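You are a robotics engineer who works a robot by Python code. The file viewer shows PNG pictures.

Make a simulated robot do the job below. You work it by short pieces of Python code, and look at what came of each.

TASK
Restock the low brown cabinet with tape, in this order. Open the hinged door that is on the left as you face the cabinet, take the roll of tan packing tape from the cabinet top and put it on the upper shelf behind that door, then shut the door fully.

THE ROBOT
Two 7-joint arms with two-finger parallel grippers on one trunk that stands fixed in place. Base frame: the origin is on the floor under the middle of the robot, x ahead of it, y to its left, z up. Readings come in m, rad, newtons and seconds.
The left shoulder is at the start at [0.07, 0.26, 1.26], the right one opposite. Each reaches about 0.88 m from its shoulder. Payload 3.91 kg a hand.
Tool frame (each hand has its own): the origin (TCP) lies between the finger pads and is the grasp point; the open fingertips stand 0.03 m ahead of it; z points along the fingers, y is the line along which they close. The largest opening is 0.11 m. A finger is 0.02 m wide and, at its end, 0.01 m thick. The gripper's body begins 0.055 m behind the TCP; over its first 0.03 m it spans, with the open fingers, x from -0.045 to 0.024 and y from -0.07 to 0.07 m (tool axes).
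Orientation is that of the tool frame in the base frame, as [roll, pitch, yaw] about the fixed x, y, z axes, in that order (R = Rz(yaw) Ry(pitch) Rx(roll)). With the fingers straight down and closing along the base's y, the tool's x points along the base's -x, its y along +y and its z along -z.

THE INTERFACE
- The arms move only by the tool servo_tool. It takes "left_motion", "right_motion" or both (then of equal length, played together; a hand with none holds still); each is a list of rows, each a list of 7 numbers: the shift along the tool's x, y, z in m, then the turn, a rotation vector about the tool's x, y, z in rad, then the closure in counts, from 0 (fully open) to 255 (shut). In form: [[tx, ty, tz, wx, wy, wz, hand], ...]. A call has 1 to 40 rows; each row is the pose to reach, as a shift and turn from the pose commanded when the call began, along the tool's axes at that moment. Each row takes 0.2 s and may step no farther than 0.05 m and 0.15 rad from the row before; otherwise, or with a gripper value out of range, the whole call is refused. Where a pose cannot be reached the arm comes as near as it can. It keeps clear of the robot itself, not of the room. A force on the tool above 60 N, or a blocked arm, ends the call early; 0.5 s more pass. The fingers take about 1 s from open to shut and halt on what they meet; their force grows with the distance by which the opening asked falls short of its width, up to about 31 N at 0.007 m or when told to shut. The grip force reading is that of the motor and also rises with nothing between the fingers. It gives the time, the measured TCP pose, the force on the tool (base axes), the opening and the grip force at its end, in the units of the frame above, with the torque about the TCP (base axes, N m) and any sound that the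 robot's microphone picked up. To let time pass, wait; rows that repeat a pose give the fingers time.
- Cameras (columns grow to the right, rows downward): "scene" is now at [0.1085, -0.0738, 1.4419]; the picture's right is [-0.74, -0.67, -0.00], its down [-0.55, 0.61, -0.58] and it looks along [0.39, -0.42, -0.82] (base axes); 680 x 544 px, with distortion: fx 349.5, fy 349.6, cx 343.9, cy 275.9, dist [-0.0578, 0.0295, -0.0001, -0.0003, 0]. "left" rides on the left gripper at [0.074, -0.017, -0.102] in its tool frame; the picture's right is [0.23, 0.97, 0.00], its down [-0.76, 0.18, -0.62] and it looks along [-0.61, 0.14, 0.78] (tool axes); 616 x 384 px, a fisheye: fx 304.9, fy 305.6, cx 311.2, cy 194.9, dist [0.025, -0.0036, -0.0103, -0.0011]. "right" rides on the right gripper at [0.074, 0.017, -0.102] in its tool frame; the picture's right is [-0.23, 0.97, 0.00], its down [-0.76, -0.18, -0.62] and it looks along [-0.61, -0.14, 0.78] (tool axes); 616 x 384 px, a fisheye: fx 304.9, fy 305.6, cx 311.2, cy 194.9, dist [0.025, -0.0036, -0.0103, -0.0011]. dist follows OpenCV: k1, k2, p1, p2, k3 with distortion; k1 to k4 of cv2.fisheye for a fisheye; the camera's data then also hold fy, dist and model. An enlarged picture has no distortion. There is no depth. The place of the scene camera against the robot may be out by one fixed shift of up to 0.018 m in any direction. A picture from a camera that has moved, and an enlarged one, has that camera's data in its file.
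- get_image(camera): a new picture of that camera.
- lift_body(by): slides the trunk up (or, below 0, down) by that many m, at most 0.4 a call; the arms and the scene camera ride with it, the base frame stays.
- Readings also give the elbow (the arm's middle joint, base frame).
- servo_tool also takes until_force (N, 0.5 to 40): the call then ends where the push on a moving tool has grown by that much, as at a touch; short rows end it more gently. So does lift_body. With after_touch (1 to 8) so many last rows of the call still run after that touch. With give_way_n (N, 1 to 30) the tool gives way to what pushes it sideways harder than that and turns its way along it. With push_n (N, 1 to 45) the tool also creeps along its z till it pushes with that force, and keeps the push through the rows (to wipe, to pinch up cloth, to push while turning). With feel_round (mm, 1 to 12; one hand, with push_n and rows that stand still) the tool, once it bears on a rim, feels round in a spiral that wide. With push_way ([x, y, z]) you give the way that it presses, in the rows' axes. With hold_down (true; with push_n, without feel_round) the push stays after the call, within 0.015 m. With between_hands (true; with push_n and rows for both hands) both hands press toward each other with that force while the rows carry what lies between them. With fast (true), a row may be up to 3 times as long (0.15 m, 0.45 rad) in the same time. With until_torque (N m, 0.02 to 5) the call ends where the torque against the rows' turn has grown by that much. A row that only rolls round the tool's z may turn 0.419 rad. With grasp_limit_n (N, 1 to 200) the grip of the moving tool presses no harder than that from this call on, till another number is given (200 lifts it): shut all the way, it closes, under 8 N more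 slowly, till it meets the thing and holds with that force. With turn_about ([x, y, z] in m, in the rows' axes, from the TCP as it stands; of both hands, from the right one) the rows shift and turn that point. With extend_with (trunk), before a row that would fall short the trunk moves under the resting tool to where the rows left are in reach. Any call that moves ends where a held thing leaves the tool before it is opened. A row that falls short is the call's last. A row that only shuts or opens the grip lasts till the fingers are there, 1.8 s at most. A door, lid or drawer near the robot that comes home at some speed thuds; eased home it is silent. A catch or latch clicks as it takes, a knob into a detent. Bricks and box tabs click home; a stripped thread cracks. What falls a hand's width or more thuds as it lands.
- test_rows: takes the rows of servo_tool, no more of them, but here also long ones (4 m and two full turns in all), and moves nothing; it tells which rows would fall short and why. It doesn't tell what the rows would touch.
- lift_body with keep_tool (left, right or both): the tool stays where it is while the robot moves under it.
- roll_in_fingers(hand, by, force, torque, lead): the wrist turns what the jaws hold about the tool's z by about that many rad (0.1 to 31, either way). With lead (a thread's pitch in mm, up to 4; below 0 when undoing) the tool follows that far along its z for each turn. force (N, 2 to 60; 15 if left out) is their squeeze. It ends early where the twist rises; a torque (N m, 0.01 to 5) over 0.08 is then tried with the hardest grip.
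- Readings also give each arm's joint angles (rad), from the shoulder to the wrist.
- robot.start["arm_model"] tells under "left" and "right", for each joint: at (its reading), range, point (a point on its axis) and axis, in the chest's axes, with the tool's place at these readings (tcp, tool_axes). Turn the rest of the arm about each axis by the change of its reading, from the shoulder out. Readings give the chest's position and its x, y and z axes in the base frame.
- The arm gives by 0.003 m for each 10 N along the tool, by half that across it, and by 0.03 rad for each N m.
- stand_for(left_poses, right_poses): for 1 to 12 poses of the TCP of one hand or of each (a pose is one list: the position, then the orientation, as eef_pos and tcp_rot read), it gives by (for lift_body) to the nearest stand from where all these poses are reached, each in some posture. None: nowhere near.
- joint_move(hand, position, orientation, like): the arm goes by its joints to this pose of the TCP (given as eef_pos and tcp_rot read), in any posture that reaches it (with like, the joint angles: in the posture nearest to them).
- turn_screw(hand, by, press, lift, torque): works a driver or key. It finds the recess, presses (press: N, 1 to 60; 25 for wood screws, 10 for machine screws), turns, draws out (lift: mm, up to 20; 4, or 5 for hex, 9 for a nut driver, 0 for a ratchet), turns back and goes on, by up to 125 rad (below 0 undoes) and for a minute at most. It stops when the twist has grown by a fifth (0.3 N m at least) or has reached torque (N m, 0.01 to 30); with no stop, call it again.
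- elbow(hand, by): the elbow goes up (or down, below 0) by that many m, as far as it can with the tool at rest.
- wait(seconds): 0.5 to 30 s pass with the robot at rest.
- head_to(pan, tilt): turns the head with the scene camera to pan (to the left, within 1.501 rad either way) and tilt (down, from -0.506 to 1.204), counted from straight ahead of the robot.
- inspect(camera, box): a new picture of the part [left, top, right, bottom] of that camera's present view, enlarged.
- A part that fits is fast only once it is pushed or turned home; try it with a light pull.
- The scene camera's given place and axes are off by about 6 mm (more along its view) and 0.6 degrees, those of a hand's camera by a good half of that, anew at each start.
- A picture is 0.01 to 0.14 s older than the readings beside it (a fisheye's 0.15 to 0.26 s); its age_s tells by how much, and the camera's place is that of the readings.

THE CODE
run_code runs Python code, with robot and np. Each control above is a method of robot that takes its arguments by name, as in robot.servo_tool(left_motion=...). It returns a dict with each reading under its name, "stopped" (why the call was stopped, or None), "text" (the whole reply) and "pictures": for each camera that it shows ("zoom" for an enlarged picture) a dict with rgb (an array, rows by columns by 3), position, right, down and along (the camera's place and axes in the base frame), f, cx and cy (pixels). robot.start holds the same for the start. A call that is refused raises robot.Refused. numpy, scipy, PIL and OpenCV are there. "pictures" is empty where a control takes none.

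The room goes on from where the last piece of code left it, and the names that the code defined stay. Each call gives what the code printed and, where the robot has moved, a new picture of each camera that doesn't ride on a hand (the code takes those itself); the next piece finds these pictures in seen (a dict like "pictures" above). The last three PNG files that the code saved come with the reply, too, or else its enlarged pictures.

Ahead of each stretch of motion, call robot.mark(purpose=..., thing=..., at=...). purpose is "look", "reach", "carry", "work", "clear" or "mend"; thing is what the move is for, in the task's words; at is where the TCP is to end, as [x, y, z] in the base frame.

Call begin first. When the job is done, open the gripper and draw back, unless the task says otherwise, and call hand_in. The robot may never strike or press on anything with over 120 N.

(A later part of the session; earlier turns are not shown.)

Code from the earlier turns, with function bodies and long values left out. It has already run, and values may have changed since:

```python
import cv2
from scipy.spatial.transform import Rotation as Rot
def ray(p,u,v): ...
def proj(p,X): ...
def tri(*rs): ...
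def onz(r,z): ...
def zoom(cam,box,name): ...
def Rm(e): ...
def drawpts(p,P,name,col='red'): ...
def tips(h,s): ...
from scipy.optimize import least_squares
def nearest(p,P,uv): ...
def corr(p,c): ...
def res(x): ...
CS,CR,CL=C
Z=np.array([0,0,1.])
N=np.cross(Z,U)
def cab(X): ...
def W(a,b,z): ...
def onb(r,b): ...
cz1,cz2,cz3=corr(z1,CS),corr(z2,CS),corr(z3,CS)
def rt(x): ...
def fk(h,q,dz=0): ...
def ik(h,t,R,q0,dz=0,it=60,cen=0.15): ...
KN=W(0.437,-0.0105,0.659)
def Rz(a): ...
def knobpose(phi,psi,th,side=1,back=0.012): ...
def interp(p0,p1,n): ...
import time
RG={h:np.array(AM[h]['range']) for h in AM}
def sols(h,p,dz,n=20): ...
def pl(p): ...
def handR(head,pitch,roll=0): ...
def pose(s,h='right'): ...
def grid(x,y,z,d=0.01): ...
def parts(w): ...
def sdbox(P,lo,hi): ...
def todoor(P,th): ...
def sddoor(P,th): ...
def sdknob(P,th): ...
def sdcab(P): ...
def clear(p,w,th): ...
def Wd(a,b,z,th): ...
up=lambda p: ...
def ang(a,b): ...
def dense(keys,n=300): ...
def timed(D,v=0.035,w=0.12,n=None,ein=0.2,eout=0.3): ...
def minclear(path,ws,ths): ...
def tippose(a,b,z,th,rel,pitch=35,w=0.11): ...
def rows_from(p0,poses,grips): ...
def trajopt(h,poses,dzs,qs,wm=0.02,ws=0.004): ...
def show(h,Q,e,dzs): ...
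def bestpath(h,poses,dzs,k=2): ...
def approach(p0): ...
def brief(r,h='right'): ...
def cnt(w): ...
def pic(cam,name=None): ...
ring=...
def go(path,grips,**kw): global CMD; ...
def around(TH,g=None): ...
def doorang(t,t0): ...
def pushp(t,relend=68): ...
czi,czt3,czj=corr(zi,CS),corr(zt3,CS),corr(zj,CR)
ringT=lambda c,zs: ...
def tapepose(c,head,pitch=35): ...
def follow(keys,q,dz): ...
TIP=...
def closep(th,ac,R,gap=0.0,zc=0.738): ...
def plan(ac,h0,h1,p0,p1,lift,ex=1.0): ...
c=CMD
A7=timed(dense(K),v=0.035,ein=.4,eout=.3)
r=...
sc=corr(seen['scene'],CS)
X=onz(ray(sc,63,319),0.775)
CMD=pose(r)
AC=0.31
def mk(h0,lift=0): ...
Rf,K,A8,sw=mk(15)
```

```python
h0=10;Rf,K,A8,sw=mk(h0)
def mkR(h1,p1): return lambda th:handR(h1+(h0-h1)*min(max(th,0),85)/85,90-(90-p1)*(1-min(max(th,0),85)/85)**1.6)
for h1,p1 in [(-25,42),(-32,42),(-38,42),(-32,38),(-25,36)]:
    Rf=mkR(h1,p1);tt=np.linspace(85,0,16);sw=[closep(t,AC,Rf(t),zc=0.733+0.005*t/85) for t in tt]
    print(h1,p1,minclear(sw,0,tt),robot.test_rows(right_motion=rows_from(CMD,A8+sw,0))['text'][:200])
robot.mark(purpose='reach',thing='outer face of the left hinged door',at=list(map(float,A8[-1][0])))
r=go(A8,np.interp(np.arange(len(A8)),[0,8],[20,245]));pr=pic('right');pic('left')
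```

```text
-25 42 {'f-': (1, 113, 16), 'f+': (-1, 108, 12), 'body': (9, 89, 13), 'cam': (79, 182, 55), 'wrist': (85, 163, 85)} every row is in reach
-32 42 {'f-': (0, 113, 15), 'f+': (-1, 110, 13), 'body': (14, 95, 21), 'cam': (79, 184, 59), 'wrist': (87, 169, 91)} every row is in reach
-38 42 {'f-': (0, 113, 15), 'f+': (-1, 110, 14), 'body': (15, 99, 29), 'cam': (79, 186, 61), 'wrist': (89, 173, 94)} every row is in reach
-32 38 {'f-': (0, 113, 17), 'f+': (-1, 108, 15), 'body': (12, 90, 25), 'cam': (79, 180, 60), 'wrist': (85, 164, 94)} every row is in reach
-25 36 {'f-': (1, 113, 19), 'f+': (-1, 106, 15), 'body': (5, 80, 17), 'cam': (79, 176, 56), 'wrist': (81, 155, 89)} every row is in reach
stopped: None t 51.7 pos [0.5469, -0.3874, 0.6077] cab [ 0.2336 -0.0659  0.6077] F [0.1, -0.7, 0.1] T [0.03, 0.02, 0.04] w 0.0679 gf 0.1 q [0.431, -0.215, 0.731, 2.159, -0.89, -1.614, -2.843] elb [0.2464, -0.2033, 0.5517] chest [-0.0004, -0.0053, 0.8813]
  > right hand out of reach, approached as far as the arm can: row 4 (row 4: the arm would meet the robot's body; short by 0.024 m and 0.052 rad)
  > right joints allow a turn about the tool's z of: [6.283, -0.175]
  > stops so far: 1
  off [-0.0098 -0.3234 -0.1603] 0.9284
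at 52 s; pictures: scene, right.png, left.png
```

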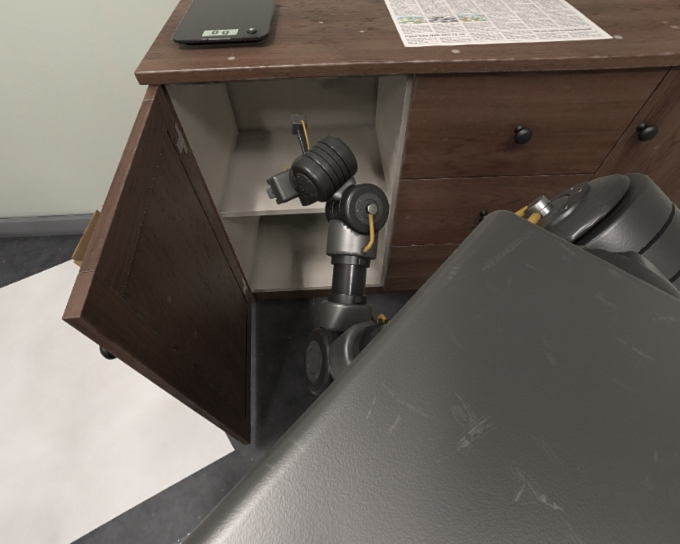

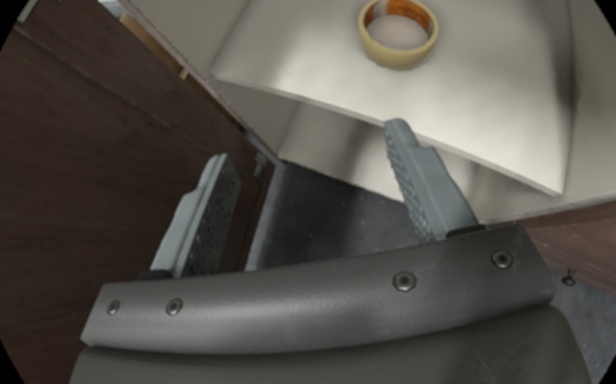

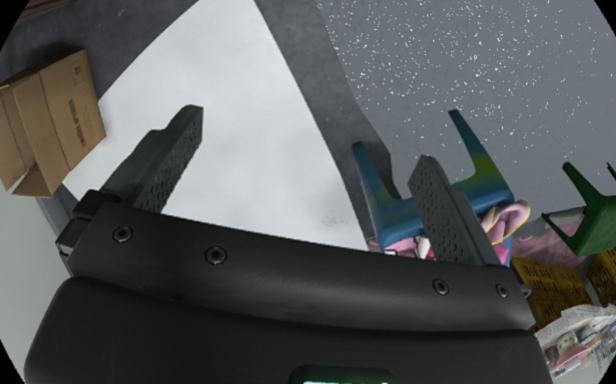

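```python
qc=np.array(r['right_joint angles']);dzc=-0.38
def armclear(q,dz,th):
    J=fk('right',q,dz)[2];L=np.vstack([np.linspace(J[i],J[i+1],15) for i in (2,3,4)])
    return min(sdcab(L).min(),sddoor(L,th).min())-0.065
def jclear(q1,n=13):
    o=[]
    for f in np.linspace(0,1,n):
        q=qc+(q1-qc)*f;p=fk('right',q,dzc)[:2];c=clear(p,.068,85);o.append((cab(p[0]).round(3),min(min(v) for v in c.values()),int(1000*armclear(q,dzc,85))))
    return o
print(clear(CMD,.068,85))
cands=[]
for tgt in [((0.215,-0.125,0.70),-5,52),((0.19,-0.16,0.76),0,62),((0.15,-0.2,0.83),5,72),((0.2,-0.18,0.8),5,65),((0.10,-0.25,0.87),10,80),((0.2,-0.16,0.68),0,55)]:
    T=(W(*tgt[0]),handR(*tgt[1:]))
    S=[]
    for seed in ([0.5,1.1,-0.6,2.3,-0.7,-1,-1.5],[1.0,1.2,-1.1,2.3,-0.9,-0.6,-1.0],[1.5,1.1,-1.5,2.3,-1.1,-0.4,-0.6],[2.1,0.86,-2.1,2.3,-1.1,-0.2,-0.13]):
        q1,e,m=ik('right',*T,seed,dzc,cen=0)
        if e<0.002:
            o=jclear(q1);cands.append((T,q1,o));print(len(cands)-1,tgt,q1.round(2),round(m,2),'hand',[x[1] for x in o],'arm',min(x[2] for x in o),'zmin',min(x[0][2] for x in o))
```

```text
{'f-': (142, 311, 166), 'f+': (212, 388, 140), 'body': (137, 263, 111), 'cam': (178, 346, 40), 'wrist': (188, 290, 122)}
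0 ((0.215, -0.125, 0.7), -5, 52) [ 1.8   0.94 -1.69  2.31 -1.45 -0.52 -0.13] 0.02 hand [41, 45, 25, 70, 102, 107, 96, 70, 38, 14, -9, 44, 76] arm 68 zmin 0.609
1 ((0.215, -0.125, 0.7), -5, 52) [ 1.8   0.94 -1.69  2.31 -1.45 -0.52 -0.13] 0.02 hand [41, 45, 25, 70, 102, 107, 96, 70, 38, 14, -9, 44, 76] arm 68 zmin 0.609
2 ((0.215, -0.125, 0.7), -5, 52) [ 1.8   0.94 -1.69  2.31 -1.45 -0.52 -0.13] 0.02 hand [41, 45, 25, 70, 102, 107, 96, 70, 38, 14, -9, 44, 76] arm 68 zmin 0.609
3 ((0.215, -0.125, 0.7), -5, 52) [ 2.1   0.87 -2.14  2.31 -1.15 -0.52 -0.13] 0.2 hand [41, 40, 46, 105, 130, 129, 109, 76, 34, 7, -9, 36, 76] arm 89 zmin 0.609
4 ((0.19, -0.16, 0.76), 0, 62) [ 2.02  0.82 -1.72  2.24 -1.45 -0.13 -0.16] 0.02 hand [41, 42, 41, 102, 134, 143, 135, 110, 79, 55, 3, 22, 94] arm 91 zmin 0.609
5 ((0.19, -0.16, 0.76), 0, 62) [ 2.02  0.82 -1.72  2.24 -1.45 -0.13 -0.16] 0.02 hand [41, 42, 41, 102, 134, 143, 135, 110, 79, 55, 3, 22, 94] arm 91 zmin 0.609
6 ((0.19, -0.16, 0.76), 0, 62) [ 2.02  0.82 -1.72  2.24 -1.45 -0.13 -0.16] 0.02 hand [41, 42, 41, 102, 134, 143, 135, 110, 79, 55, 3, 22, 94] arm 91 zmin 0.609
7 ((0.19, -0.16, 0.76), 0, 62) [ 2.24  0.77 -2.06  2.24 -1.2  -0.11 -0.15] 0.26 hand [41, 34, 58, 127, 155, 158, 143, 112, 73, 45, 0, 17, 94] arm 107 zmin 0.609
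8 ((0.15, -0.2, 0.83), 5, 72) [ 2.2   0.63 -1.74  2.02 -1.45  0.24 -0.26] 0.02 hand [41, 37, 48, 119, 155, 168, 164, 141, 114, 95, 45, 26, 62] arm 118 zmin 0.609
9 ((0.15, -0.2, 0.83), 5, 72) [ 2.2   0.63 -1.74  2.02 -1.45  0.24 -0.26] 0.02 hand [41, 37, 48, 119, 155, 168, 164, 141, 114, 95, 45, 26, 62] arm 118 zmin 0.609
10 ((0.15, -0.2, 0.83), 5, 72) [ 2.2   0.63 -1.74  2.02 -1.45  0.24 -0.26] 0.02 hand [41, 37, 48, 119, 155, 168, 164, 141, 114, 95, 45, 26, 62] arm 118 zmin 0.609
11 ((0.15, -0.2, 0.83), 5, 72) [ 2.35  0.59 -1.99  2.04 -1.24  0.28 -0.24] 0.22 hand [41, 32, 65, 137, 173, 181, 171, 146, 112, 87, 43, 21, 62] arm 115 zmin 0.609
12 ((0.2, -0.18, 0.8), 5, 65) [ 2.15  0.82 -1.71  2.25 -1.45  0.06 -0.22] 0.02 hand [41, 34, 54, 119, 151, 161, 154, 130, 102, 76, 32, 40, 105] arm 95 zmin 0.609
13 ((0.2, -0.18, 0.8), 5, 65) [ 2.15  0.82 -1.71  2.25 -1.45  0.06 -0.22] 0.02 hand [41, 34, 54, 119, 151, 161, 154, 130, 102, 76, 32, 40, 105] arm 95 zmin 0.609
14 ((0.2, -0.18, 0.8), 5, 65) [ 2.15  0.82 -1.71  2.25 -1.45  0.06 -0.22] 0.02 hand [41, 34, 54, 119, 151, 161, 154, 130, 102, 76, 32, 40, 105] arm 95 zmin 0.609
15 ((0.2, -0.18, 0.8), 5, 65) [ 2.35  0.78 -2.01  2.25 -1.23  0.07 -0.22] 0.24 hand [41, 27, 69, 139, 169, 174, 160, 129, 96, 73, 25, 35, 105] arm 110 zmin 0.609
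16 ((0.1, -0.25, 0.87), 10, 80) [ 2.28  0.41 -1.78  1.79 -1.45  0.48 -0.37] 0.02 hand [41, 37, 48, 122, 163, 178, 176, 160, 134, 113, 76, 46, 64] arm 99 zmin 0.609
17 ((0.1, -0.25, 0.87), 10, 80) [ 2.28  0.41 -1.78  1.79 -1.45  0.48 -0.37] 0.02 hand [41, 37, 48, 122, 163, 178, 176, 160, 134, 113, 76, 46, 64] arm 99 zmin 0.609
18 ((0.1, -0.25, 0.87), 10, 80) [ 2.28  0.41 -1.78  1.79 -1.45  0.48 -0.37] 0.02 hand [41, 37, 48, 122, 163, 178, 176, 160, 134, 113, 76, 46, 64] arm 99 zmin 0.609
19 ((0.1, -0.25, 0.87), 10, 80) [ 2.38  0.38 -1.96  1.81 -1.27  0.55 -0.33] 0.2 hand [41, 31, 63, 139, 177, 191, 186, 170, 137, 108, 72, 42, 64] arm 93 zmin 0.609
20 ((0.2, -0.16, 0.68), 0, 55) [ 1.75  0.87 -1.68  2.35 -1.45 -0.51 -0.11] 0.02 hand [41, 47, 28, 67, 99, 105, 93, 65, 30, 6, -9, 29, 96] arm 69 zmin 0.609
21 ((0.2, -0.16, 0.68), 0, 55) [ 1.75  0.87 -1.68  2.35 -1.45 -0.51 -0.11] 0.02 hand [41, 47, 28, 67, 99, 105, 93, 65, 30, 6, -9, 29, 96] arm 69 zmin 0.609
22 ((0.2, -0.16, 0.68), 0, 55) [ 1.75  0.87 -1.68  2.35 -1.45 -0.51 -0.11] 0.02 hand [41, 47, 28, 67, 99, 105, 93, 65, 30, 6, -9, 29, 96] arm 69 zmin 0.609
23 ((0.2, -0.16, 0.68), 0, 55) [ 2.05  0.8  -2.14  2.35 -1.13 -0.52 -0.11] 0.17 hand [41, 43, 44, 104, 129, 128, 107, 72, 28, 0, -9, 22, 96] arm 84 zmin 0.609
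at 52 s; pictures: none, as the robot has not moved
```

```python
def selfmotion(q,dz,sg,n=80):
    T=fk('right',q,dz)[:2];prev=None;out=[]
    for i in range(n):
        p,Rt,P,A=fk('right',q,dz);J=np.vstack([np.cross(A,p-P).T,0.3*A.T]);v=np.linalg.svd(J)[2][-1]
        v=v*(np.sign(v@prev) if prev is not None else sg*np.sign(v[1]));prev=v
        q,e,m=ik('right',*T,q+0.08*v,dz,it=10,cen=0);out.append((q,P[3],m))
        if m<0.03: break
    return out
for sg in (1,-1):
    for q,e,m in selfmotion(qc,dzc,sg)[::5]: print(sg,q.round(2),e.round(2),round(m,2),round(armclear(q,dzc,85),3))
Rf=mkR(-34,42)
def mk2(hm,pm,h0=10):
    R=handR(h0,90)
    K=[CMD,(W(0.215,-0.11,0.69),handR(hm,pm)),(W(0.135,-0.21,0.835),handR((hm+h0)/2,68)),(closep(85,AC,R,0.0)[0]+Z*0.078,handR(h0,86)),(closep(85,AC,R,0.024)[0]+Z*0.04,R),closep(85,AC,R,0.02)]
    return timed(dense(K),v=0.035,w=0.11,ein=.2,eout=.35)
for hm in (-5,-25,-40,-55):
  for pm in (30,42,52):
    A8=mk2(hm,pm);print(hm,pm,len(A8),robot.test_rows(right_motion=rows_from(CMD,A8,245))['text'][:170])
```

```text
1 [ 0.41 -0.2   0.69  2.16 -0.83 -1.61 -2.86] [ 0.25 -0.2   0.55] 0.14 0.13
1 [ 0.33 -0.1   0.51  2.17 -0.51 -1.6  -2.96] [ 0.22 -0.23  0.53] 0.04 0.13
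-1 [ 0.45 -0.23  0.77  2.16 -0.95 -1.62 -2.82] [ 0.25 -0.2   0.55] 0.17 0.13
-1 [ 0.57 -0.31  0.97  2.15 -1.25 -1.64 -2.74] [ 0.28 -0.17  0.57] 0.09 0.13
-5 30 22 right hand would fall short: row 1, 2, 3, 4, 5, 6, 7, 8, 9, 10, 11, 12, 13, 14, 15, 16, 17, 18, 19, 20, 21, 22 (row 1: the arm would meet the robot's body; short by 0.003
-5 42 21 right hand would fall short: row 1, 2, 3, 4, 5, 6, 7, 8, 9, 10, 11, 12, 13, 14, 15, 16, 17, 18, 19, 20, 21 (row 1: the arm would meet the robot's body; short by 0.003 m a
-5 52 21 right hand would fall short: row 1, 2, 3, 4, 5, 6, 7, 8, 9, 10, 11, 12, 13, 14, 15, 16, 17, 18, 19, 20, 21 (row 1: the arm would meet the robot's body; short by 0.003 m a
-25 30 23 right hand would fall short: row 7, 8, 9, 10, 11, 12, 13, 14, 15, 16, 17, 18, 19, 20, 21, 22, 23 (row 7: the arm would meet the robot's body; short by 0.013 m and 0.052 r
-25 42 21 right hand would fall short: row 6, 7, 8, 9, 10, 11, 12, 13, 14, 15, 16, 17, 18, 19, 20, 21 (row 6: joint 6 at its end (1 is at the shoulder); short by 0.033 m and 0.087 
-25 52 21 right hand would fall short: row 5, 6, 7, 8, 9, 10, 11, 12, 13, 14, 15, 16, 17, 18, 19, 20, 21 (row 5: joint 6 at its end (1 is at the shoulder); short by 0.031 m and 0.0
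-40 30 27 right hand would fall short: row 8, 9, 10, 11, 12, 13, 14, 15, 16, 17, 18, 19, 20, 21, 22, 23, 24, 25, 26, 27 (row 8: joint 6 at its end (1 is at the shoulder); short by 
-40 42 24 right hand would fall short: row 6, 7, 8, 9, 10, 11, 12, 13, 14, 15, 16, 17, 18, 19, 20, 21, 22, 23, 24 (row 6: joint 6 at its end (1 is at the shoulder); short by 0.009 
-40 52 24 right hand would fall short: row 6, 7, 8, 9, 10, 11, 12, 13, 14, 15, 16, 17, 18, 19, 20, 21, 22, 23, 24 (row 6: joint 6 at its end (1 is at the shoulder); short by 0.018 
-55 30 32 right hand would fall short: row 8, 9, 10, 11, 12, 13, 14, 15, 16, 17, 18, 19, 20, 21, 22, 23, 24, 25, 26, 27, 28, 29, 30, 31, 32 (row 8: joint 6 at its end (1 is at the 
-55 42 30 right hand would fall short: row 8, 9, 10, 11, 12, 13, 14, 15, 16, 17, 18, 19, 20, 21, 22, 23, 24, 25, 26, 27, 28, 29, 30 (row 8: joint 6 at its end (1 is at the shoulder
-55 52 29 right hand would fall short: row 7, 8, 9, 10, 11, 12, 13, 14, 15, 16, 17, 18, 19, 20, 21, 22, 23, 24, 25, 26, 27, 28, 29 (row 7: joint 6 at its end (1 is at the shoulder)
at 52 s; pictures: scene
```

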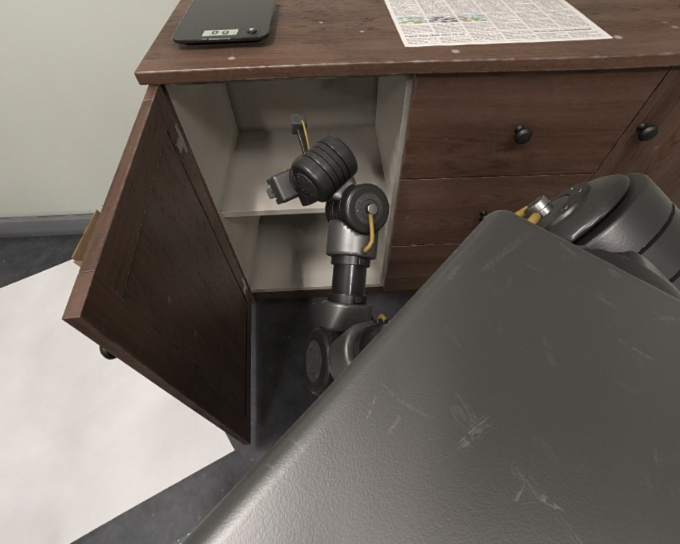

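```python
print('rise',minclear([(CMD[0]+Z*d,CMD[1]) for d in np.arange(0,0.32,0.02)],.068,85))
def jpath(q1,dz,n=17):
    o=[]
    for f in np.linspace(0,1,n):
        q=qc+(q1-qc)*f;p=fk('right',q,dz)[:2];c=clear(p,.068,85);o.append((p[0],min(min(v) for v in c.values()),int(1000*armclear(q,dz,85))))
    return o
cands=[]
for lift in (0.22,0.3):
  dz=dzc+lift
  for h0 in (10,50,90):
   for pit in (75,88):
    T=(W(0.07,-0.275,0.86),handR(h0,pit));got=[]
    for seed in ([0.5,0.5,-0.6,1.9,-0.7,-1,-1.5],[1.0,0.5,-1.1,1.8,-0.9,-0.6,-1.0],[1.3,0.4,-1.6,1.7,-0.8,-0.4,-0.6],[1.8,0.2,-2.1,1.7,-1.1,-0.2,-0.13]):
        q1,e,m=ik('right',*T,seed,dz,cen=0)
        if e<0.002 and all(np.abs(q1-g).max()>0.1 for g in got):
            got.append(q1);o=jpath(q1,dz);P=np.array([x[0] for x in o]);cands.append((lift,T,q1,o))
            print(len(cands)-1,lift,h0,pit,q1.round(2),round(m,2),'hand',min(x[1] for x in o),'arm',min(x[2] for x in o),'len %.2f'%np.linalg.norm(np.diff(P,axis=0),axis=1).sum(),'z',P[:,2].min().round(2),P[:,2].max().round(2),'ymin',P[:,1].min().round(2))
```

```text
rise {'f-': (142, 311, 58), 'f+': (212, 388, 18), 'body': (137, 263, 47), 'cam': (178, 346, 31), 'wrist': (188, 290, 106)}
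0 0.22 10 75 [ 1.68  0.37 -1.66  1.95 -1.45 -0.18 -0.17] 0.02 hand 26 arm 154 len 1.01 z 0.83 1.14 ymin -0.38
1 0.22 10 75 [ 1.91  0.31 -2.01  1.98 -1.12 -0.09 -0.11] 0.35 hand 26 arm 146 len 1.19 z 0.83 1.19 ymin -0.38
2 0.22 10 88 [ 1.72  0.32 -1.71  1.75 -1.45  0.09 -0.31] 0.02 hand 26 arm 150 len 1.05 z 0.83 1.13 ymin -0.38
3 0.22 10 88 [ 1.89  0.27 -2.    1.79 -1.16  0.2  -0.24] 0.3 hand 26 arm 143 len 1.20 z 0.83 1.17 ymin -0.38
4 0.22 50 75 [ 1.55  0.47 -1.47  1.91 -1.45 -0.13 -1.01] 0.02 hand 26 arm 165 len 0.91 z 0.83 1.12 ymin -0.38
5 0.22 50 75 [ 1.69  0.47 -1.69  1.93 -1.25 -0.07 -0.98] 0.21 hand 26 arm 160 len 1.00 z 0.83 1.15 ymin -0.38
6 0.22 50 75 [ 1.93  0.4  -2.07  1.96 -0.91  0.01 -0.91] 0.5 hand 26 arm 151 len 1.18 z 0.83 1.19 ymin -0.38
7 0.22 50 88 [ 1.7   0.33 -1.69  1.75 -1.45  0.09 -1.02] 0.02 hand 26 arm 151 len 1.03 z 0.83 1.13 ymin -0.38
8 0.22 50 88 [ 1.95  0.26 -2.09  1.8  -1.05  0.24 -0.93] 0.41 hand 26 arm 142 len 1.25 z 0.83 1.19 ymin -0.38
9 0.22 90 75 [ 1.53  0.47 -1.43  1.78 -1.45  0.06 -1.84] 0.02 hand 26 arm 166 len 0.89 z 0.83 1.11 ymin -0.38
10 0.22 90 75 [ 1.75  0.47 -1.8   1.82 -1.13  0.17 -1.76] 0.34 hand 26 arm 159 len 1.05 z 0.83 1.15 ymin -0.38
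11 0.22 90 75 [ 1.95  0.4  -2.15  1.85 -0.8   0.26 -1.67] 0.41 hand 26 arm 150 len 1.22 z 0.83 1.2 ymin -0.38
12 0.22 90 88 [ 1.7   0.33 -1.68  1.73 -1.45  0.12 -1.74] 0.02 hand 26 arm 151 len 1.03 z 0.83 1.13 ymin -0.38
13 0.22 90 88 [ 1.8   0.31 -1.86  1.75 -1.29  0.18 -1.7 ] 0.18 hand 26 arm 148 len 1.12 z 0.83 1.15 ymin -0.38
14 0.22 90 88 [ 1.99  0.23 -2.19  1.8  -0.95  0.29 -1.61] 0.38 hand 26 arm 140 len 1.30 z 0.83 1.2 ymin -0.38
15 0.3 10 75 [ 1.46  0.37 -1.62  1.87 -1.45 -0.38 -0.27] 0.02 hand 51 arm 186 len 0.95 z 0.86 1.16 ymin -0.38
16 0.3 10 75 [ 1.75  0.28 -2.09  1.91 -1.03 -0.25 -0.17] 0.44 hand 51 arm 179 len 1.19 z 0.86 1.22 ymin -0.38
17 0.3 10 88 [ 1.51  0.31 -1.67  1.67 -1.45 -0.1  -0.38] 0.02 hand 52 arm 183 len 1.00 z 0.86 1.16 ymin -0.38
18 0.3 10 88 [ 1.75  0.25 -2.07  1.73 -1.08  0.06 -0.28] 0.38 hand 52 arm 178 len 1.21 z 0.86 1.22 ymin -0.38
19 0.3 50 75 [ 1.32  0.46 -1.39  1.83 -1.45 -0.32 -1.15] 0.02 hand 53 arm 190 len 0.84 z 0.86 1.14 ymin -0.38
20 0.3 50 75 [ 1.55  0.46 -1.78  1.87 -1.14 -0.21 -1.07] 0.33 hand 53 arm 187 len 1.01 z 0.86 1.19 ymin -0.38
21 0.3 50 75 [ 1.77  0.37 -2.15  1.89 -0.82 -0.12 -0.98] 0.41 hand 53 arm 181 len 1.19 z 0.86 1.23 ymin -0.38
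22 0.3 50 88 [ 1.5   0.32 -1.65  1.67 -1.45 -0.09 -1.1 ] 0.02 hand 53 arm 184 len 0.99 z 0.86 1.16 ymin -0.38
23 0.3 50 88 [ 1.6   0.31 -1.82  1.7  -1.3  -0.02 -1.06] 0.17 hand 53 arm 182 len 1.07 z 0.86 1.18 ymin -0.38
24 0.3 50 88 [ 1.8   0.23 -2.17  1.74 -0.97  0.11 -0.96] 0.4 hand 53 arm 177 len 1.26 z 0.86 1.23 ymin -0.38
25 0.3 90 75 [ 1.31  0.46 -1.36  1.69 -1.45 -0.12 -1.96] 0.02 hand 51 arm 190 len 0.84 z 0.86 1.13 ymin -0.38
26 0.3 90 75 [ 1.62  0.45 -1.89  1.76 -1.02  0.06 -1.84] 0.45 hand 51 arm 186 len 1.07 z 0.86 1.2 ymin -0.38
27 0.3 90 75 [ 1.81  0.36 -2.23  1.79 -0.7   0.14 -1.73] 0.33 hand 51 arm 180 len 1.24 z 0.86 1.24 ymin -0.38
28 0.3 90 88 [ 1.5   0.33 -1.64  1.65 -1.45 -0.07 -1.82] 0.02 hand 52 arm 184 len 0.98 z 0.86 1.16 ymin -0.38
29 0.3 90 88 [ 1.67  0.29 -1.95  1.7  -1.18  0.06 -1.74] 0.28 hand 52 arm 180 len 1.14 z 0.86 1.2 ymin -0.38
30 0.3 90 88 [ 1.84  0.2  -2.26  1.74 -0.87  0.17 -1.63] 0.3 hand 52 arm 175 len 1.32 z 0.86 1.24 ymin -0.38
at 52 s; pictures: none, as the robot has not moved
```

```python
def mk3(h1,p1,r1,h2,p2,r2,h0=10,z1=0.66):
    R=handR(h0,90)
    K=[CMD,(W(0.22,-0.10,z1),handR(h1,p1,r1)),(W(0.135,-0.21,0.835),handR(h2,p2,r2)),(closep(85,AC,R,0.0)[0]+Z*0.078,handR(h0,85)),(closep(85,AC,R,0.024)[0]+Z*0.04,R),closep(85,AC,R,0.02)]
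    return timed(dense(K),v=0.04,w=0.135,ein=.15,eout=.3),sum(ang(a[1],b[1]) for a,b in zip(K,K[1:]))
Tend=closep(85,AC,handR(10,90),0.02);Tmid=(W(0.135,-0.21,0.835),handR(5,72))
qe=ik('right',*Tmid,[2.35,0.59,-1.99,2.04,-1.24,0.28,-0.24],dzc,cen=0)[0]
n=12;rg=RG['right']
def fres(x):
    Q=np.vstack([qc,x.reshape(n,7),qe]);F=[fk('right',q,dzc) for q in Q];r=[]
    for a,b in zip(F,F[1:]): r+=list(b[0]-a[0])+list(0.1*cv2.Rodrigues(b[1]@a[1].T)[0].ravel())
    r+=list(0.02*np.diff(Q,axis=0).ravel())
    r+=list(0.1*(np.maximum(0,Q-rg[:,1]+.25)-np.maximum(0,rg[:,0]+.25-Q)).ravel())
    return np.array(r)
s2=least_squares(fres,np.linspace(qc,qe,n+2)[1:-1].ravel(),max_nfev=80)
def hpr(R):
    z=R[:,2];h=np.degrees(np.arctan2(z[1],z[0]));p=np.degrees(np.arcsin(-z[2]));M=handR(h,p).T@R;return np.round([h,p,np.degrees(np.arctan2(M[1,0],M[0,0]))])
QO=s2.x.reshape(n,7)
for q in QO: F=fk('right',q,dzc);print(q.round(2),cab(F[0]).round(3),hpr(F[1]),F[2][3].round(2))
t0=time.time();good=[]
for h1,p1,r1 in [(-15,25,0),(-15,10,0),(-30,20,30),(-30,30,50),(-15,20,40),(0,15,30),(-45,25,30),(-45,10,0),(10,10,0),(-30,15,-30)]:
  for h2,p2,r2 in [(0,65,0),(0,45,20),(30,40,30),(-30,45,0),(40,55,30)]:
    A,tot=mk3(h1,p1,r1,h2,p2,r2)
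    if len(A)>40: continue
    t=robot.test_rows(right_motion=rows_from(CMD,A,245))['text']
    if t.startswith('every'): good.append((tot,h1,p1,r1,h2,p2,r2));print(good[-1],len(A))
print(time.time()-t0)
```

```text
[ 0.29  0.01  0.49  2.2  -1.04 -1.44 -2.37] [ 0.219 -0.076  0.621] [-15.  33.  -2.] [ 0.21 -0.28  0.53]
[ 0.26  0.38  0.19  2.23 -1.16 -1.29 -1.79] [ 0.21  -0.083  0.634] [-10.  29.  -1.] [ 0.19 -0.41  0.55]
[ 0.4   0.73 -0.15  2.26 -1.22 -1.15 -1.3 ] [ 0.202 -0.091  0.65 ] [-3. 29.  1.] [ 0.21 -0.51  0.63]
[ 0.67  0.95 -0.53  2.27 -1.22 -1.   -0.98] [ 0.194 -0.1    0.666] [ 2. 32.  3.] [ 0.24 -0.56  0.72]
[ 1.01  1.04 -0.88  2.28 -1.22 -0.85 -0.78] [ 0.186 -0.11   0.684] [ 7. 35.  5.] [ 0.26 -0.57  0.78]
[ 1.33  1.06 -1.19  2.28 -1.22 -0.7  -0.63] [ 0.179 -0.12   0.702] [10. 40.  7.] [ 0.28 -0.58  0.84]
[ 1.62  1.02 -1.45  2.28 -1.22 -0.56 -0.51] [ 0.172 -0.132  0.721] [13. 44.  8.] [ 0.29 -0.57  0.89]
[ 1.84  0.96 -1.65  2.27 -1.22 -0.42 -0.4 ] [ 0.166 -0.145  0.739] [14. 48.  8.] [ 0.3  -0.55  0.94]
[ 2.01  0.88 -1.78  2.24 -1.22 -0.28 -0.32] [ 0.16  -0.158  0.758] [14. 53.  8.] [ 0.31 -0.53  0.99]
[ 2.13  0.79 -1.86  2.2  -1.22 -0.14 -0.26] [ 0.154 -0.171  0.778] [13. 58.  7.] [ 0.32 -0.51  1.03]
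[ 2.23  0.71 -1.92  2.15 -1.22  0.01 -0.23] [ 0.147 -0.184  0.797] [11. 63.  6.] [ 0.32 -0.48  1.06]
[ 2.3   0.63 -1.96  2.09 -1.22  0.16 -0.21] [ 0.141 -0.197  0.816] [ 9. 67.  4.] [ 0.32 -0.46  1.09]
41.54656505584717
at 52 s; pictures: scene
```

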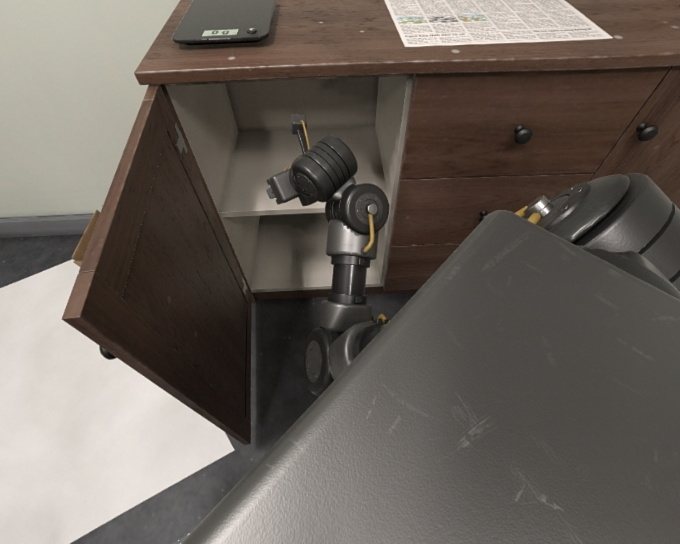

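```python
off=CMD[0]-fk('right',qc,dzc)[0];print(off)
def fkp(q): F=fk('right',q,dzc);return F[0]+off,Rot.from_matrix(F[1]).as_matrix()
R=handR(10,90)
tail=[Tmid,(closep(85,AC,R,0.0)[0]+Z*0.078,handR(10,85)),(closep(85,AC,R,0.024)[0]+Z*0.04,R),closep(85,AC,R,0.02)]
A=[fkp(q) for q in QO]+timed(dense([fkp(QO[-1])]+tail),ein=0.01)
print(robot.test_rows(right_motion=rows_from(CMD,A,245))['text'])
for i in (1,2,3,4,5):
    o=jpath(QO[i],dzc);P=np.array([x[0] for x in o]);print(i,[x[1] for x in o],min(x[2] for x in o),'len %.2f'%np.linalg.norm(np.diff(P,axis=0),axis=1).sum(),cab(P[8]).round(3),cab(P[-1]).round(3))
# best single straight joint move that ends with the elbow out
def f1(q):
    F=[fk('right',qc+(q-qc)*f,dzc) for f in np.linspace(0,1,7)];r=[]
    for i,f in enumerate(np.linspace(0,1,7)): r+=list(2*(F[i][0]-(F[0][0]+f*(F[-1][0]-F[0][0]))))
    r+=list(2*(F[-1][0]-W(0.2,-0.12,0.67)))+list(0.3*cv2.Rodrigues(F[-1][1]@handR(5,38).T)[0].ravel())+[1.0*(F[-1][2][3][2]-ez)]
    r+=list(0.5*(np.maximum(0,q-rg[:,1]+.3)-np.maximum(0,rg[:,0]+.3-q)))
    return np.array(r)
JM={}
for ez in (0.68,0.74,0.8,0.86):
    q1=least_squares(f1,QO[3]).x;JM[ez]=q1;o=jpath(q1,dzc);P=np.array([x[0] for x in o]);F=fk('right',q1,dzc)
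    print(ez,q1.round(2),[x[1] for x in o],min(x[2] for x in o),'len %.2f'%np.linalg.norm(np.diff(P,axis=0),axis=1).sum(),cab(P[8]).round(3),cab(P[-1]).round(3),hpr(F[1]),F[2][3].round(2))
```

```text
[-0.0005 -0.0045 -0.0018]
right hand would fall short: row 3 (row 3: joint 5 at its end (1 is at the shoulder); short by 0.018 m and 0.087 rad; another posture of the arm reaches the last pose; with extend_with the robot looks for a place from which the rows are in reach)
1 [41, 37, 36, 36, 38, 40, 42, 45, 48, 51, 54, 57, 61, 64, 67, 70, 73] 128 len 0.09 [ 0.223 -0.053  0.653] [ 0.21  -0.083  0.634]
2 [41, 33, 34, 36, 43, 51, 49, 47, 48, 50, 53, 58, 64, 72, 75, 74, 74] 117 len 0.20 [ 0.196 -0.048  0.709] [ 0.202 -0.091  0.65 ]
3 [41, 34, 40, 43, 37, 21, 11, 4, 11, 19, 26, 36, 44, 50, 62, 77, 71] 105 len 0.35 [ 0.148 -0.064  0.776] [ 0.194 -0.1    0.666]
4 [41, 35, 43, 24, -1, 9, 24, 41, 47, 42, 30, 13, 2, 13, 32, 58, 72] 70 len 0.50 [ 0.096 -0.1    0.84 ] [ 0.186 -0.11   0.684]
5 [41, 40, 37, 1, 20, 57, 63, 68, 66, 58, 45, 34, 22, -8, 10, 43, 78] 55 len 0.64 [ 0.053 -0.148  0.893] [ 0.179 -0.12   0.702]
0.68 [ 0.46 -0.18  0.48  2.24 -0.96 -1.72 -2.71] [41, 41, 42, 43, 45, 48, 51, 54, 57, 60, 63, 66, 70, 74, 77, 82, 80] 129 len 0.09 [ 0.202 -0.083  0.641] [ 0.177 -0.101  0.669] [-15.  37. -10.] [ 0.26 -0.21  0.56]
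0.74 [ 0.52 -0.23  0.58  2.22 -1.09 -1.73 -2.71] [41, 41, 42, 43, 44, 47, 49, 52, 54, 57, 60, 63, 66, 69, 73, 77, 81] 129 len 0.09 [ 0.201 -0.081  0.641] [ 0.177 -0.094  0.673] [-15.  37. -11.] [ 0.28 -0.19  0.57]
0.8 [ 0.61 -0.29  0.7   2.18 -1.18 -1.75 -2.72] [41, 41, 40, 40, 41, 42, 44, 45, 47, 49, 50, 52, 54, 57, 60, 63, 66] 125 len 0.09 [ 0.2   -0.076  0.642] [ 0.175 -0.083  0.676] [-14.  38.  -8.] [ 0.3  -0.17  0.59]
0.86 [ 0.7  -0.33  0.82  2.13 -1.21 -1.78 -2.75] [41, 39, 38, 36, 36, 35, 36, 36, 37, 37, 38, 39, 40, 41, 43, 46, 49] 100 len 0.09 [ 0.2   -0.069  0.643] [ 0.173 -0.072  0.68 ] [-12.  39.  -3.] [ 0.32 -0.16  0.61]
at 52 s; pictures: scene
```

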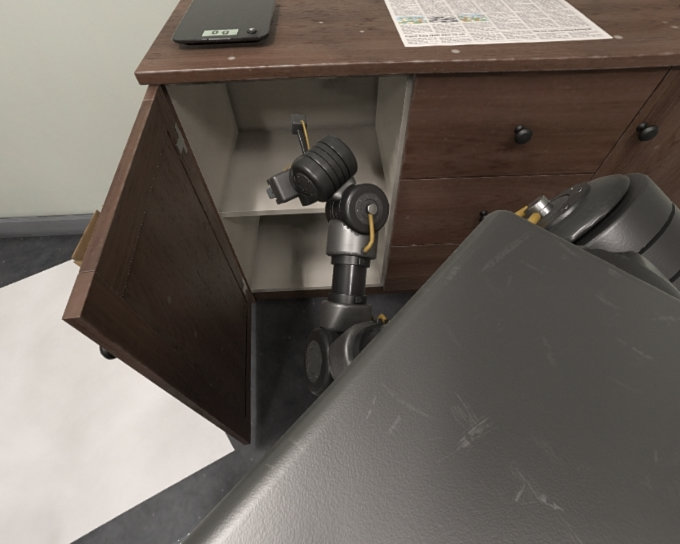

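```python
def optpath(m5,wq,wo,n=12):
    def fres(x):
        Q=np.vstack([qc,x.reshape(n,7),qe]);F=[fk('right',q,dzc) for q in Q];r=[]
        for a,b in zip(F,F[1:]): r+=list(b[0]-a[0])+list(wo*cv2.Rodrigues(b[1]@a[1].T)[0].ravel())
        r+=list(wq*np.diff(Q,axis=0).ravel())
        M=np.full(Q.shape,.25);M[:,4]=np.interp(np.arange(n+2),[0,6,n+1],[m5,m5,.22])
        r+=list(0.1*(np.maximum(0,Q-rg[:,1]+M)-np.maximum(0,rg[:,0]+M-Q)).ravel())
        return np.array(r)
    return least_squares(fres,QO.ravel(),max_nfev=40).x.reshape(n,7)
Rf=mkR(-34,42);tt=np.linspace(85,0,12);sw=[closep(t,AC,Rf(t),zc=0.733+0.005*t/85) for t in tt]
OP={}
for m5,wq in [(0.4,0.02),(0.55,0.02),(0.7,0.02),(0.4,0.03),(0.55,0.03),(0.7,0.03)]:
    Q=optpath(m5,wq,0.1);A=timed(dense([CMD]+[fkp(q) for q in Q]+tail[1:]),v=0.032,w=0.11,ein=.15,eout=.25)
    G=np.interp(np.arange(len(A)),[0,8],[115,245]);OP[m5,wq]=(Q,A,G)
    print(m5,wq,len(A),[hpr(fkp(q)[1]) for q in Q[1:8:2]],{k:min(v) for k,v in minclear(A,0.11*(1-G/255),85).items()},round(min(armclear(q,dzc,85) for q in Q),3))
    print('   ',robot.test_rows(right_motion=rows_from(CMD,A,G))['text'][:160]);print('   ',robot.test_rows(right_motion=rows_from(CMD,(A+sw)[:40],245))['text'][:160])
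```

```text
0.4 0.02 24 [array([-10.,  28.,  -1.]), array([ 2., 31.,  3.]), array([11., 38.,  8.]), array([15., 47.,  9.])] {'f-': 30, 'f+': 17, 'body': 45, 'cam': 41, 'wrist': 110} 0.068
    every row is in reach
    right hand would fall short: row 5 (row 5: the arm can't take that pose from this posture; short by 0.019 m and 0.087 rad; another posture of the arm reaches th
0.55 0.02 24 [array([-10.,  28.,  -1.]), array([ 2., 29.,  3.]), array([12., 36.,  8.]), array([16., 46., 10.])] {'f-': 30, 'f+': 17, 'body': 45, 'cam': 41, 'wrist': 110} 0.072
    every row is in reach
    right hand would fall short: row 5 (row 5: the arm can't take that pose from this posture; short by 0.017 m and 0.087 rad; another posture of the arm reaches th
0.7 0.02 25 [array([-11.,  28.,  -1.]), array([ 2., 28.,  3.]), array([13., 34.,  9.]), array([17., 44., 11.])] {'f-': 30, 'f+': 17, 'body': 46, 'cam': 41, 'wrist': 111} 0.073
    every row is in reach
    every row is in reach
0.4 0.03 25 [array([-11.,  29.,  -2.]), array([ 2., 28.,  2.]), array([13., 34.,  7.]), array([20., 43., 11.])] {'f-': 30, 'f+': 17, 'body': 46, 'cam': 41, 'wrist': 110} 0.067
    every row is in reach
    every row is in reach
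0.55 0.03 25 [array([-11.,  29.,  -1.]), array([ 1., 27.,  2.]), array([13., 32.,  8.]), array([21., 41., 12.])] {'f-': 30, 'f+': 17, 'body': 46, 'cam': 41, 'wrist': 110} 0.071
    every row is in reach
    every row is in reach
0.7 0.03 26 [array([-12.,  29.,  -1.]), array([ 1., 26.,  2.]), array([13., 30.,  8.]), array([21., 38., 13.])] {'f-': 30, 'f+': 17, 'body': 45, 'cam': 41, 'wrist': 110} 0.074
    every row is in reach
    every row is in reach
at 52 s; pictures: scene
```

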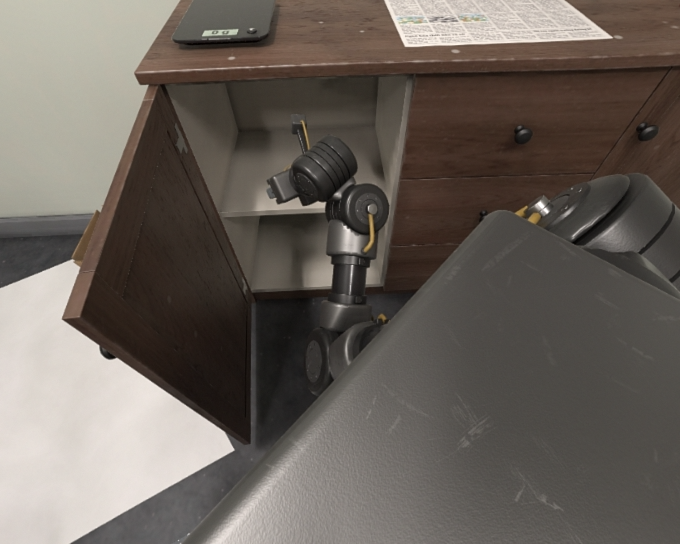

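```python
Q=OP[0.55,0.03][0]
tail=[(closep(85,AC,R,0.0)[0]+Z*0.08,handR(10,85)),(closep(85,AC,R,0.03)[0]+Z*0.042,R),closep(85,AC,R,0.027)]
A=timed(dense([CMD]+[fkp(q) for q in Q]+tail),v=0.032,w=0.11,ein=.15,eout=.25);G=np.interp(np.arange(len(A)),[0,8],[115,245])
t=robot.test_rows(right_motion=rows_from(CMD,A,G))['text'];print(len(A),t)
if t.startswith('every'):
    robot.mark(purpose='reach',thing='outer face of the left hinged door',at=list(map(float,A[-1][0])))
    r=go(A,G);pr=pic('right');pic('left')
```

```text
26 every row is in reach
stopped: None t 58.0 pos [0.5622, -0.0583, 0.7702] cab [-0.0086 -0.2893  0.7702] F [-0.5, 0.5, 0.3] T [0.02, -0.01, -0.02] w 0.006 gf 0.0 q [2.135, 0.012, -2.061, 1.388, -1.208, 0.642, -0.394] elb [0.3974, -0.2382, 1.0668] chest [-0.0002, -0.0052, 0.8808]
  > right joints allow a turn about the tool's z of: [3.491, -2.967]
  > stops so far: 1
  off [0.0009 0.0003 0.0022] 0.004
at 58 s; pictures: scene, right.png, left.png
```

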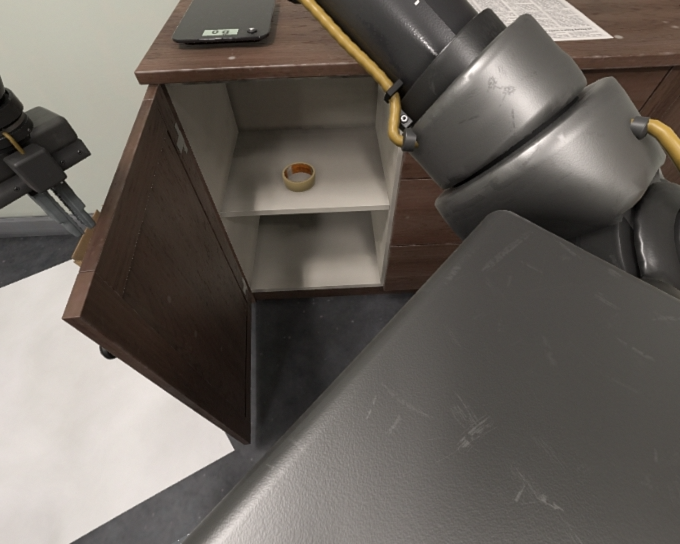

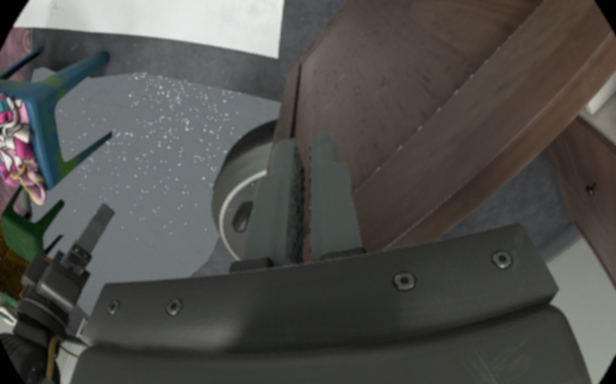

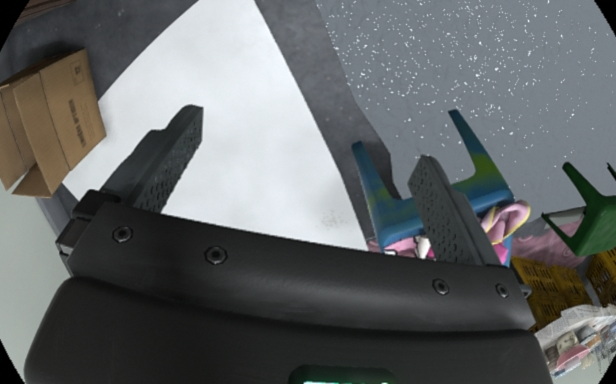

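```python
TIP=np.array([[x,y,0.029] for x in(-.009,.009) for y in (-.011,.011)]+[[x,y,z] for x in(-.011,.011) for y in (-.017,.017) for z in (0.008,0)])
cp=lambda t:closep(t,AC,Rf(t),zc=0.733+0.005*t/85)
tt=np.linspace(89.7,1.8,200);D=[cp(t) for t in tt];print(np.linalg.norm(D[0][0]-CMD[0]))
A9=timed([CMD]+D[2:],v=0.024,w=0.1,ein=.25,eout=.4);print(len(A9),minclear(D[::15]+[cp(0)],.006,list(tt[::15])+[0]))
t=robot.test_rows(right_motion=rows_from(CMD,A9,245))['text'];print(t)
if t.startswith('every'):
    robot.mark(purpose='work',thing='left hinged door, push shut',at=list(map(float,cp(0)[0])))
    r=go(A9,245);pr=pic('right');zi3=zoom('scene',[120,30,460,302],'zi3')
```

```text
0.002663942631889574
56 {'f-': (-2, 110, 16), 'f+': (-3, 106, 13), 'body': (5, 93, 24), 'cam': (82, 184, 60), 'wrist': (75, 163, 92)}
Traceback (most recent call last):
  File "code48", line 6, in <module>
    t=robot.test_rows(right_motion=rows_from(CMD,A9,245))['text'];print(t)
      ~~~~~~~~~~~~~~~^^^^^^^^^^^^^^^^^^^^^^^^^^^^^^^^^^^^
Refused: the rows must be a list of 1 to 40 entries
at 58 s; pictures: none, as the robot has not moved
```

```python
h0=10;Rf=mkR(-34,42)
tt=np.linspace(89.7,1.8,200);D=[cp(t) for t in tt];print(np.linalg.norm(D[0][0]-CMD[0]),ang(D[0][1],CMD[1]))
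A9=timed([CMD]+D[2:],v=0.024,w=0.1,ein=.25,eout=.4);print(len(A9),minclear(D[::15]+[cp(0)],.006,list(tt[::15])+[0]))
t=robot.test_rows(right_motion=rows_from(CMD,A9,245))['text'];print(t)
if t.startswith('every') and ang(D[0][1],CMD[1])<0.05:
    robot.mark(purpose='work',thing='left hinged door, push shut',at=list(map(float,cp(0)[0])))
    r=go(A9,245);pr=pic('right');zi3=zoom('scene',[120,30,460,302],'zi3')
```

```text
0.0030425174239462564 2.3517198059315753e-17
29 {'f-': (1, 112, 16), 'f+': (-2, 107, 13), 'body': (16, 96, 24), 'cam': (79, 184, 60), 'wrist': (89, 171, 92)}
every row is in reach
stopped: None t 64.1 pos [0.5199, -0.4735, 0.7537] cab [ 0.3133 -0.0237  0.7537] F [-0.5, -0.9, 0.4] T [0.01, 0.02, 0.03] w 0.006 gf 0.0 q [2.313, 0.965, -2.313, 2.227, -1.382, -0.55, 0.175] elb [0.2598, -0.5589, 1.0251] chest [-0.0003, -0.0055, 0.8814]
  > right joints allow a turn about the tool's z of: [2.793, -3.142]
  > heard: click
  > stops so far: 1
  off [ 0.0013 -0.     -0.0001] 0.0074
zi3 (545, 680, 3)
at 64 s; pictures: scene, right.png, zi3.png
```

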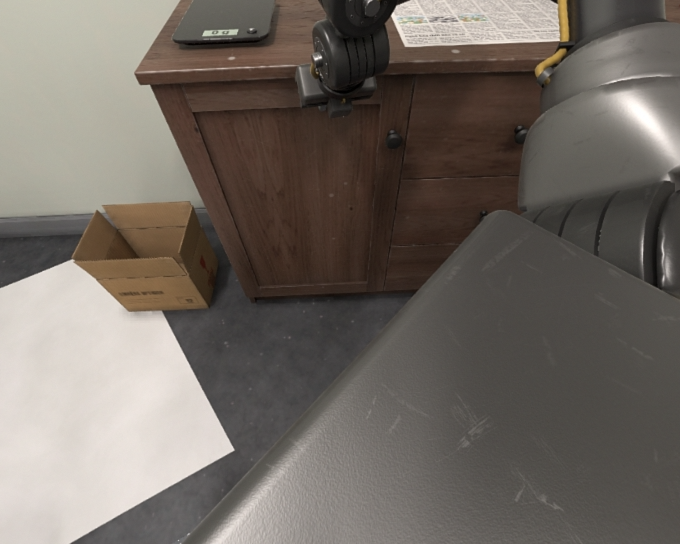

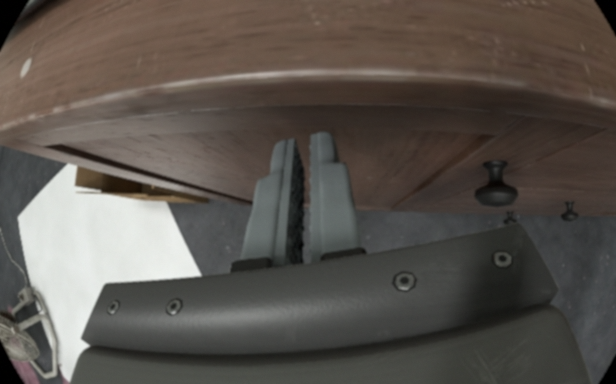

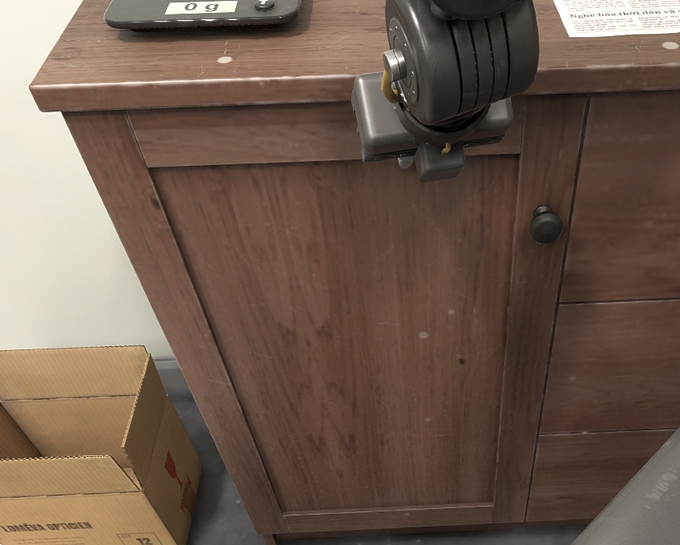

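```python
zk4=zoom('right',[450,135,540,225],'zk4');zk5=zoom('scene',[360,110,430,190],'zk5')
drawpts(corr(zk4,CR),ring,'zk4');drawpts(corr(zk5,CS),ring,'zk5')
print(proj(corr(zk4,CR),KN-N*0.002)-proj(corr(zk4,CR),KN),proj(corr(zk5,CS),KN-N*0.002)-proj(corr(zk5,CS),KN))
```

```text
zk4 (616, 616, 3)
zk5 (545, 680, 3)
[ 0.3039 13.9253] [0.8927 4.1071]
at 64 s; pictures: zk4.png, zk5.png
```

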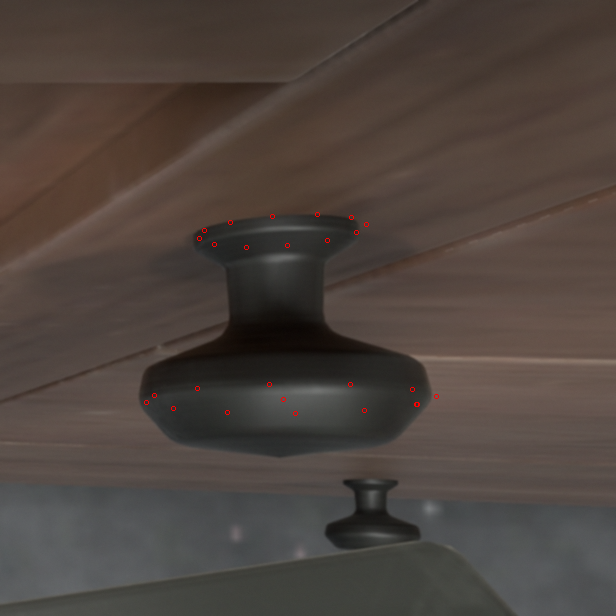

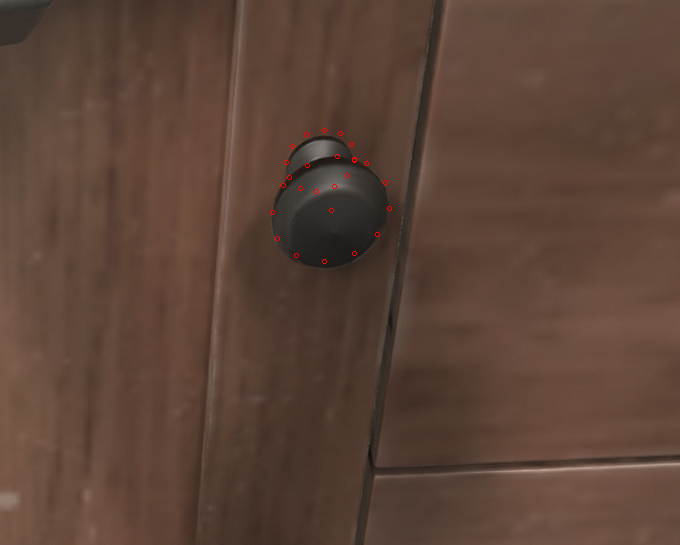

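```python
END=(W(0.25,-0.115,0.785),handR(-22,62))
A=timed(dense([CMD,END]),v=0.025,w=0.1,ein=.3,eout=.4);G=np.interp(np.arange(len(A)),[0,len(A)-3],[245,0])
print(len(A),minclear(A,0.11*(1-G/255),0))
t=robot.test_rows(right_motion=rows_from(CMD,A,G))['text'];print(t)
if t.startswith('every'):
    robot.mark(purpose='clear',thing='left hinged door',at=list(map(float,END[0])))
    r=go(A,G);pr=pic('right');drawpts(corr(pr,CR),[KN],'right')
```

```text
8 {'f-': (14, 124, 24), 'f+': (11, 111, 20), 'body': (58, 107, 33), 'cam': (95, 189, 67), 'wrist': (128, 183, 101)}
every row is in reach
stopped: None t 66.7 pos [0.5018, -0.3636, 0.7862] cab [ 0.2489 -0.1146  0.7862] F [0.1, 0.6, -0.3] T [-0.01, 0.02, 0.0] w 0.1101 gf 0.2 q [2.375, 0.794, -2.155, 2.217, -1.342, -0.042, 0.124] elb [0.28, -0.5127, 1.0751] chest [-0.0003, -0.0053, 0.8817]
  > right joints allow a turn about the tool's z of: [2.793, -3.142]
  > stops so far: 1
  off [0.0011 0.0005 0.0012] 0.0039
at 67 s; pictures: scene, right.png
```

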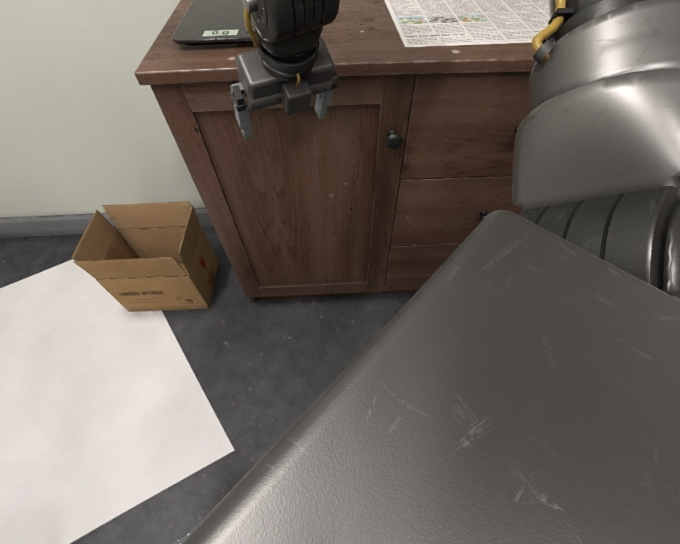

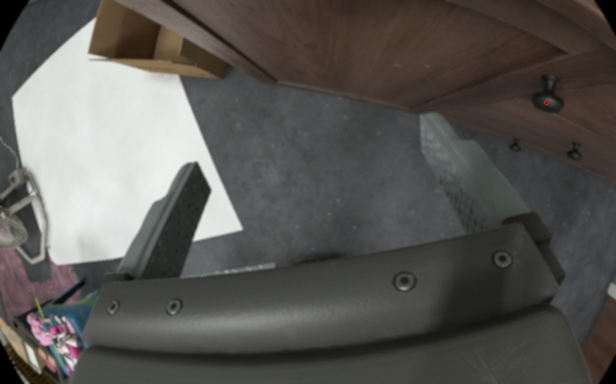

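Request:
hand_in()

```text
Handed in.
```

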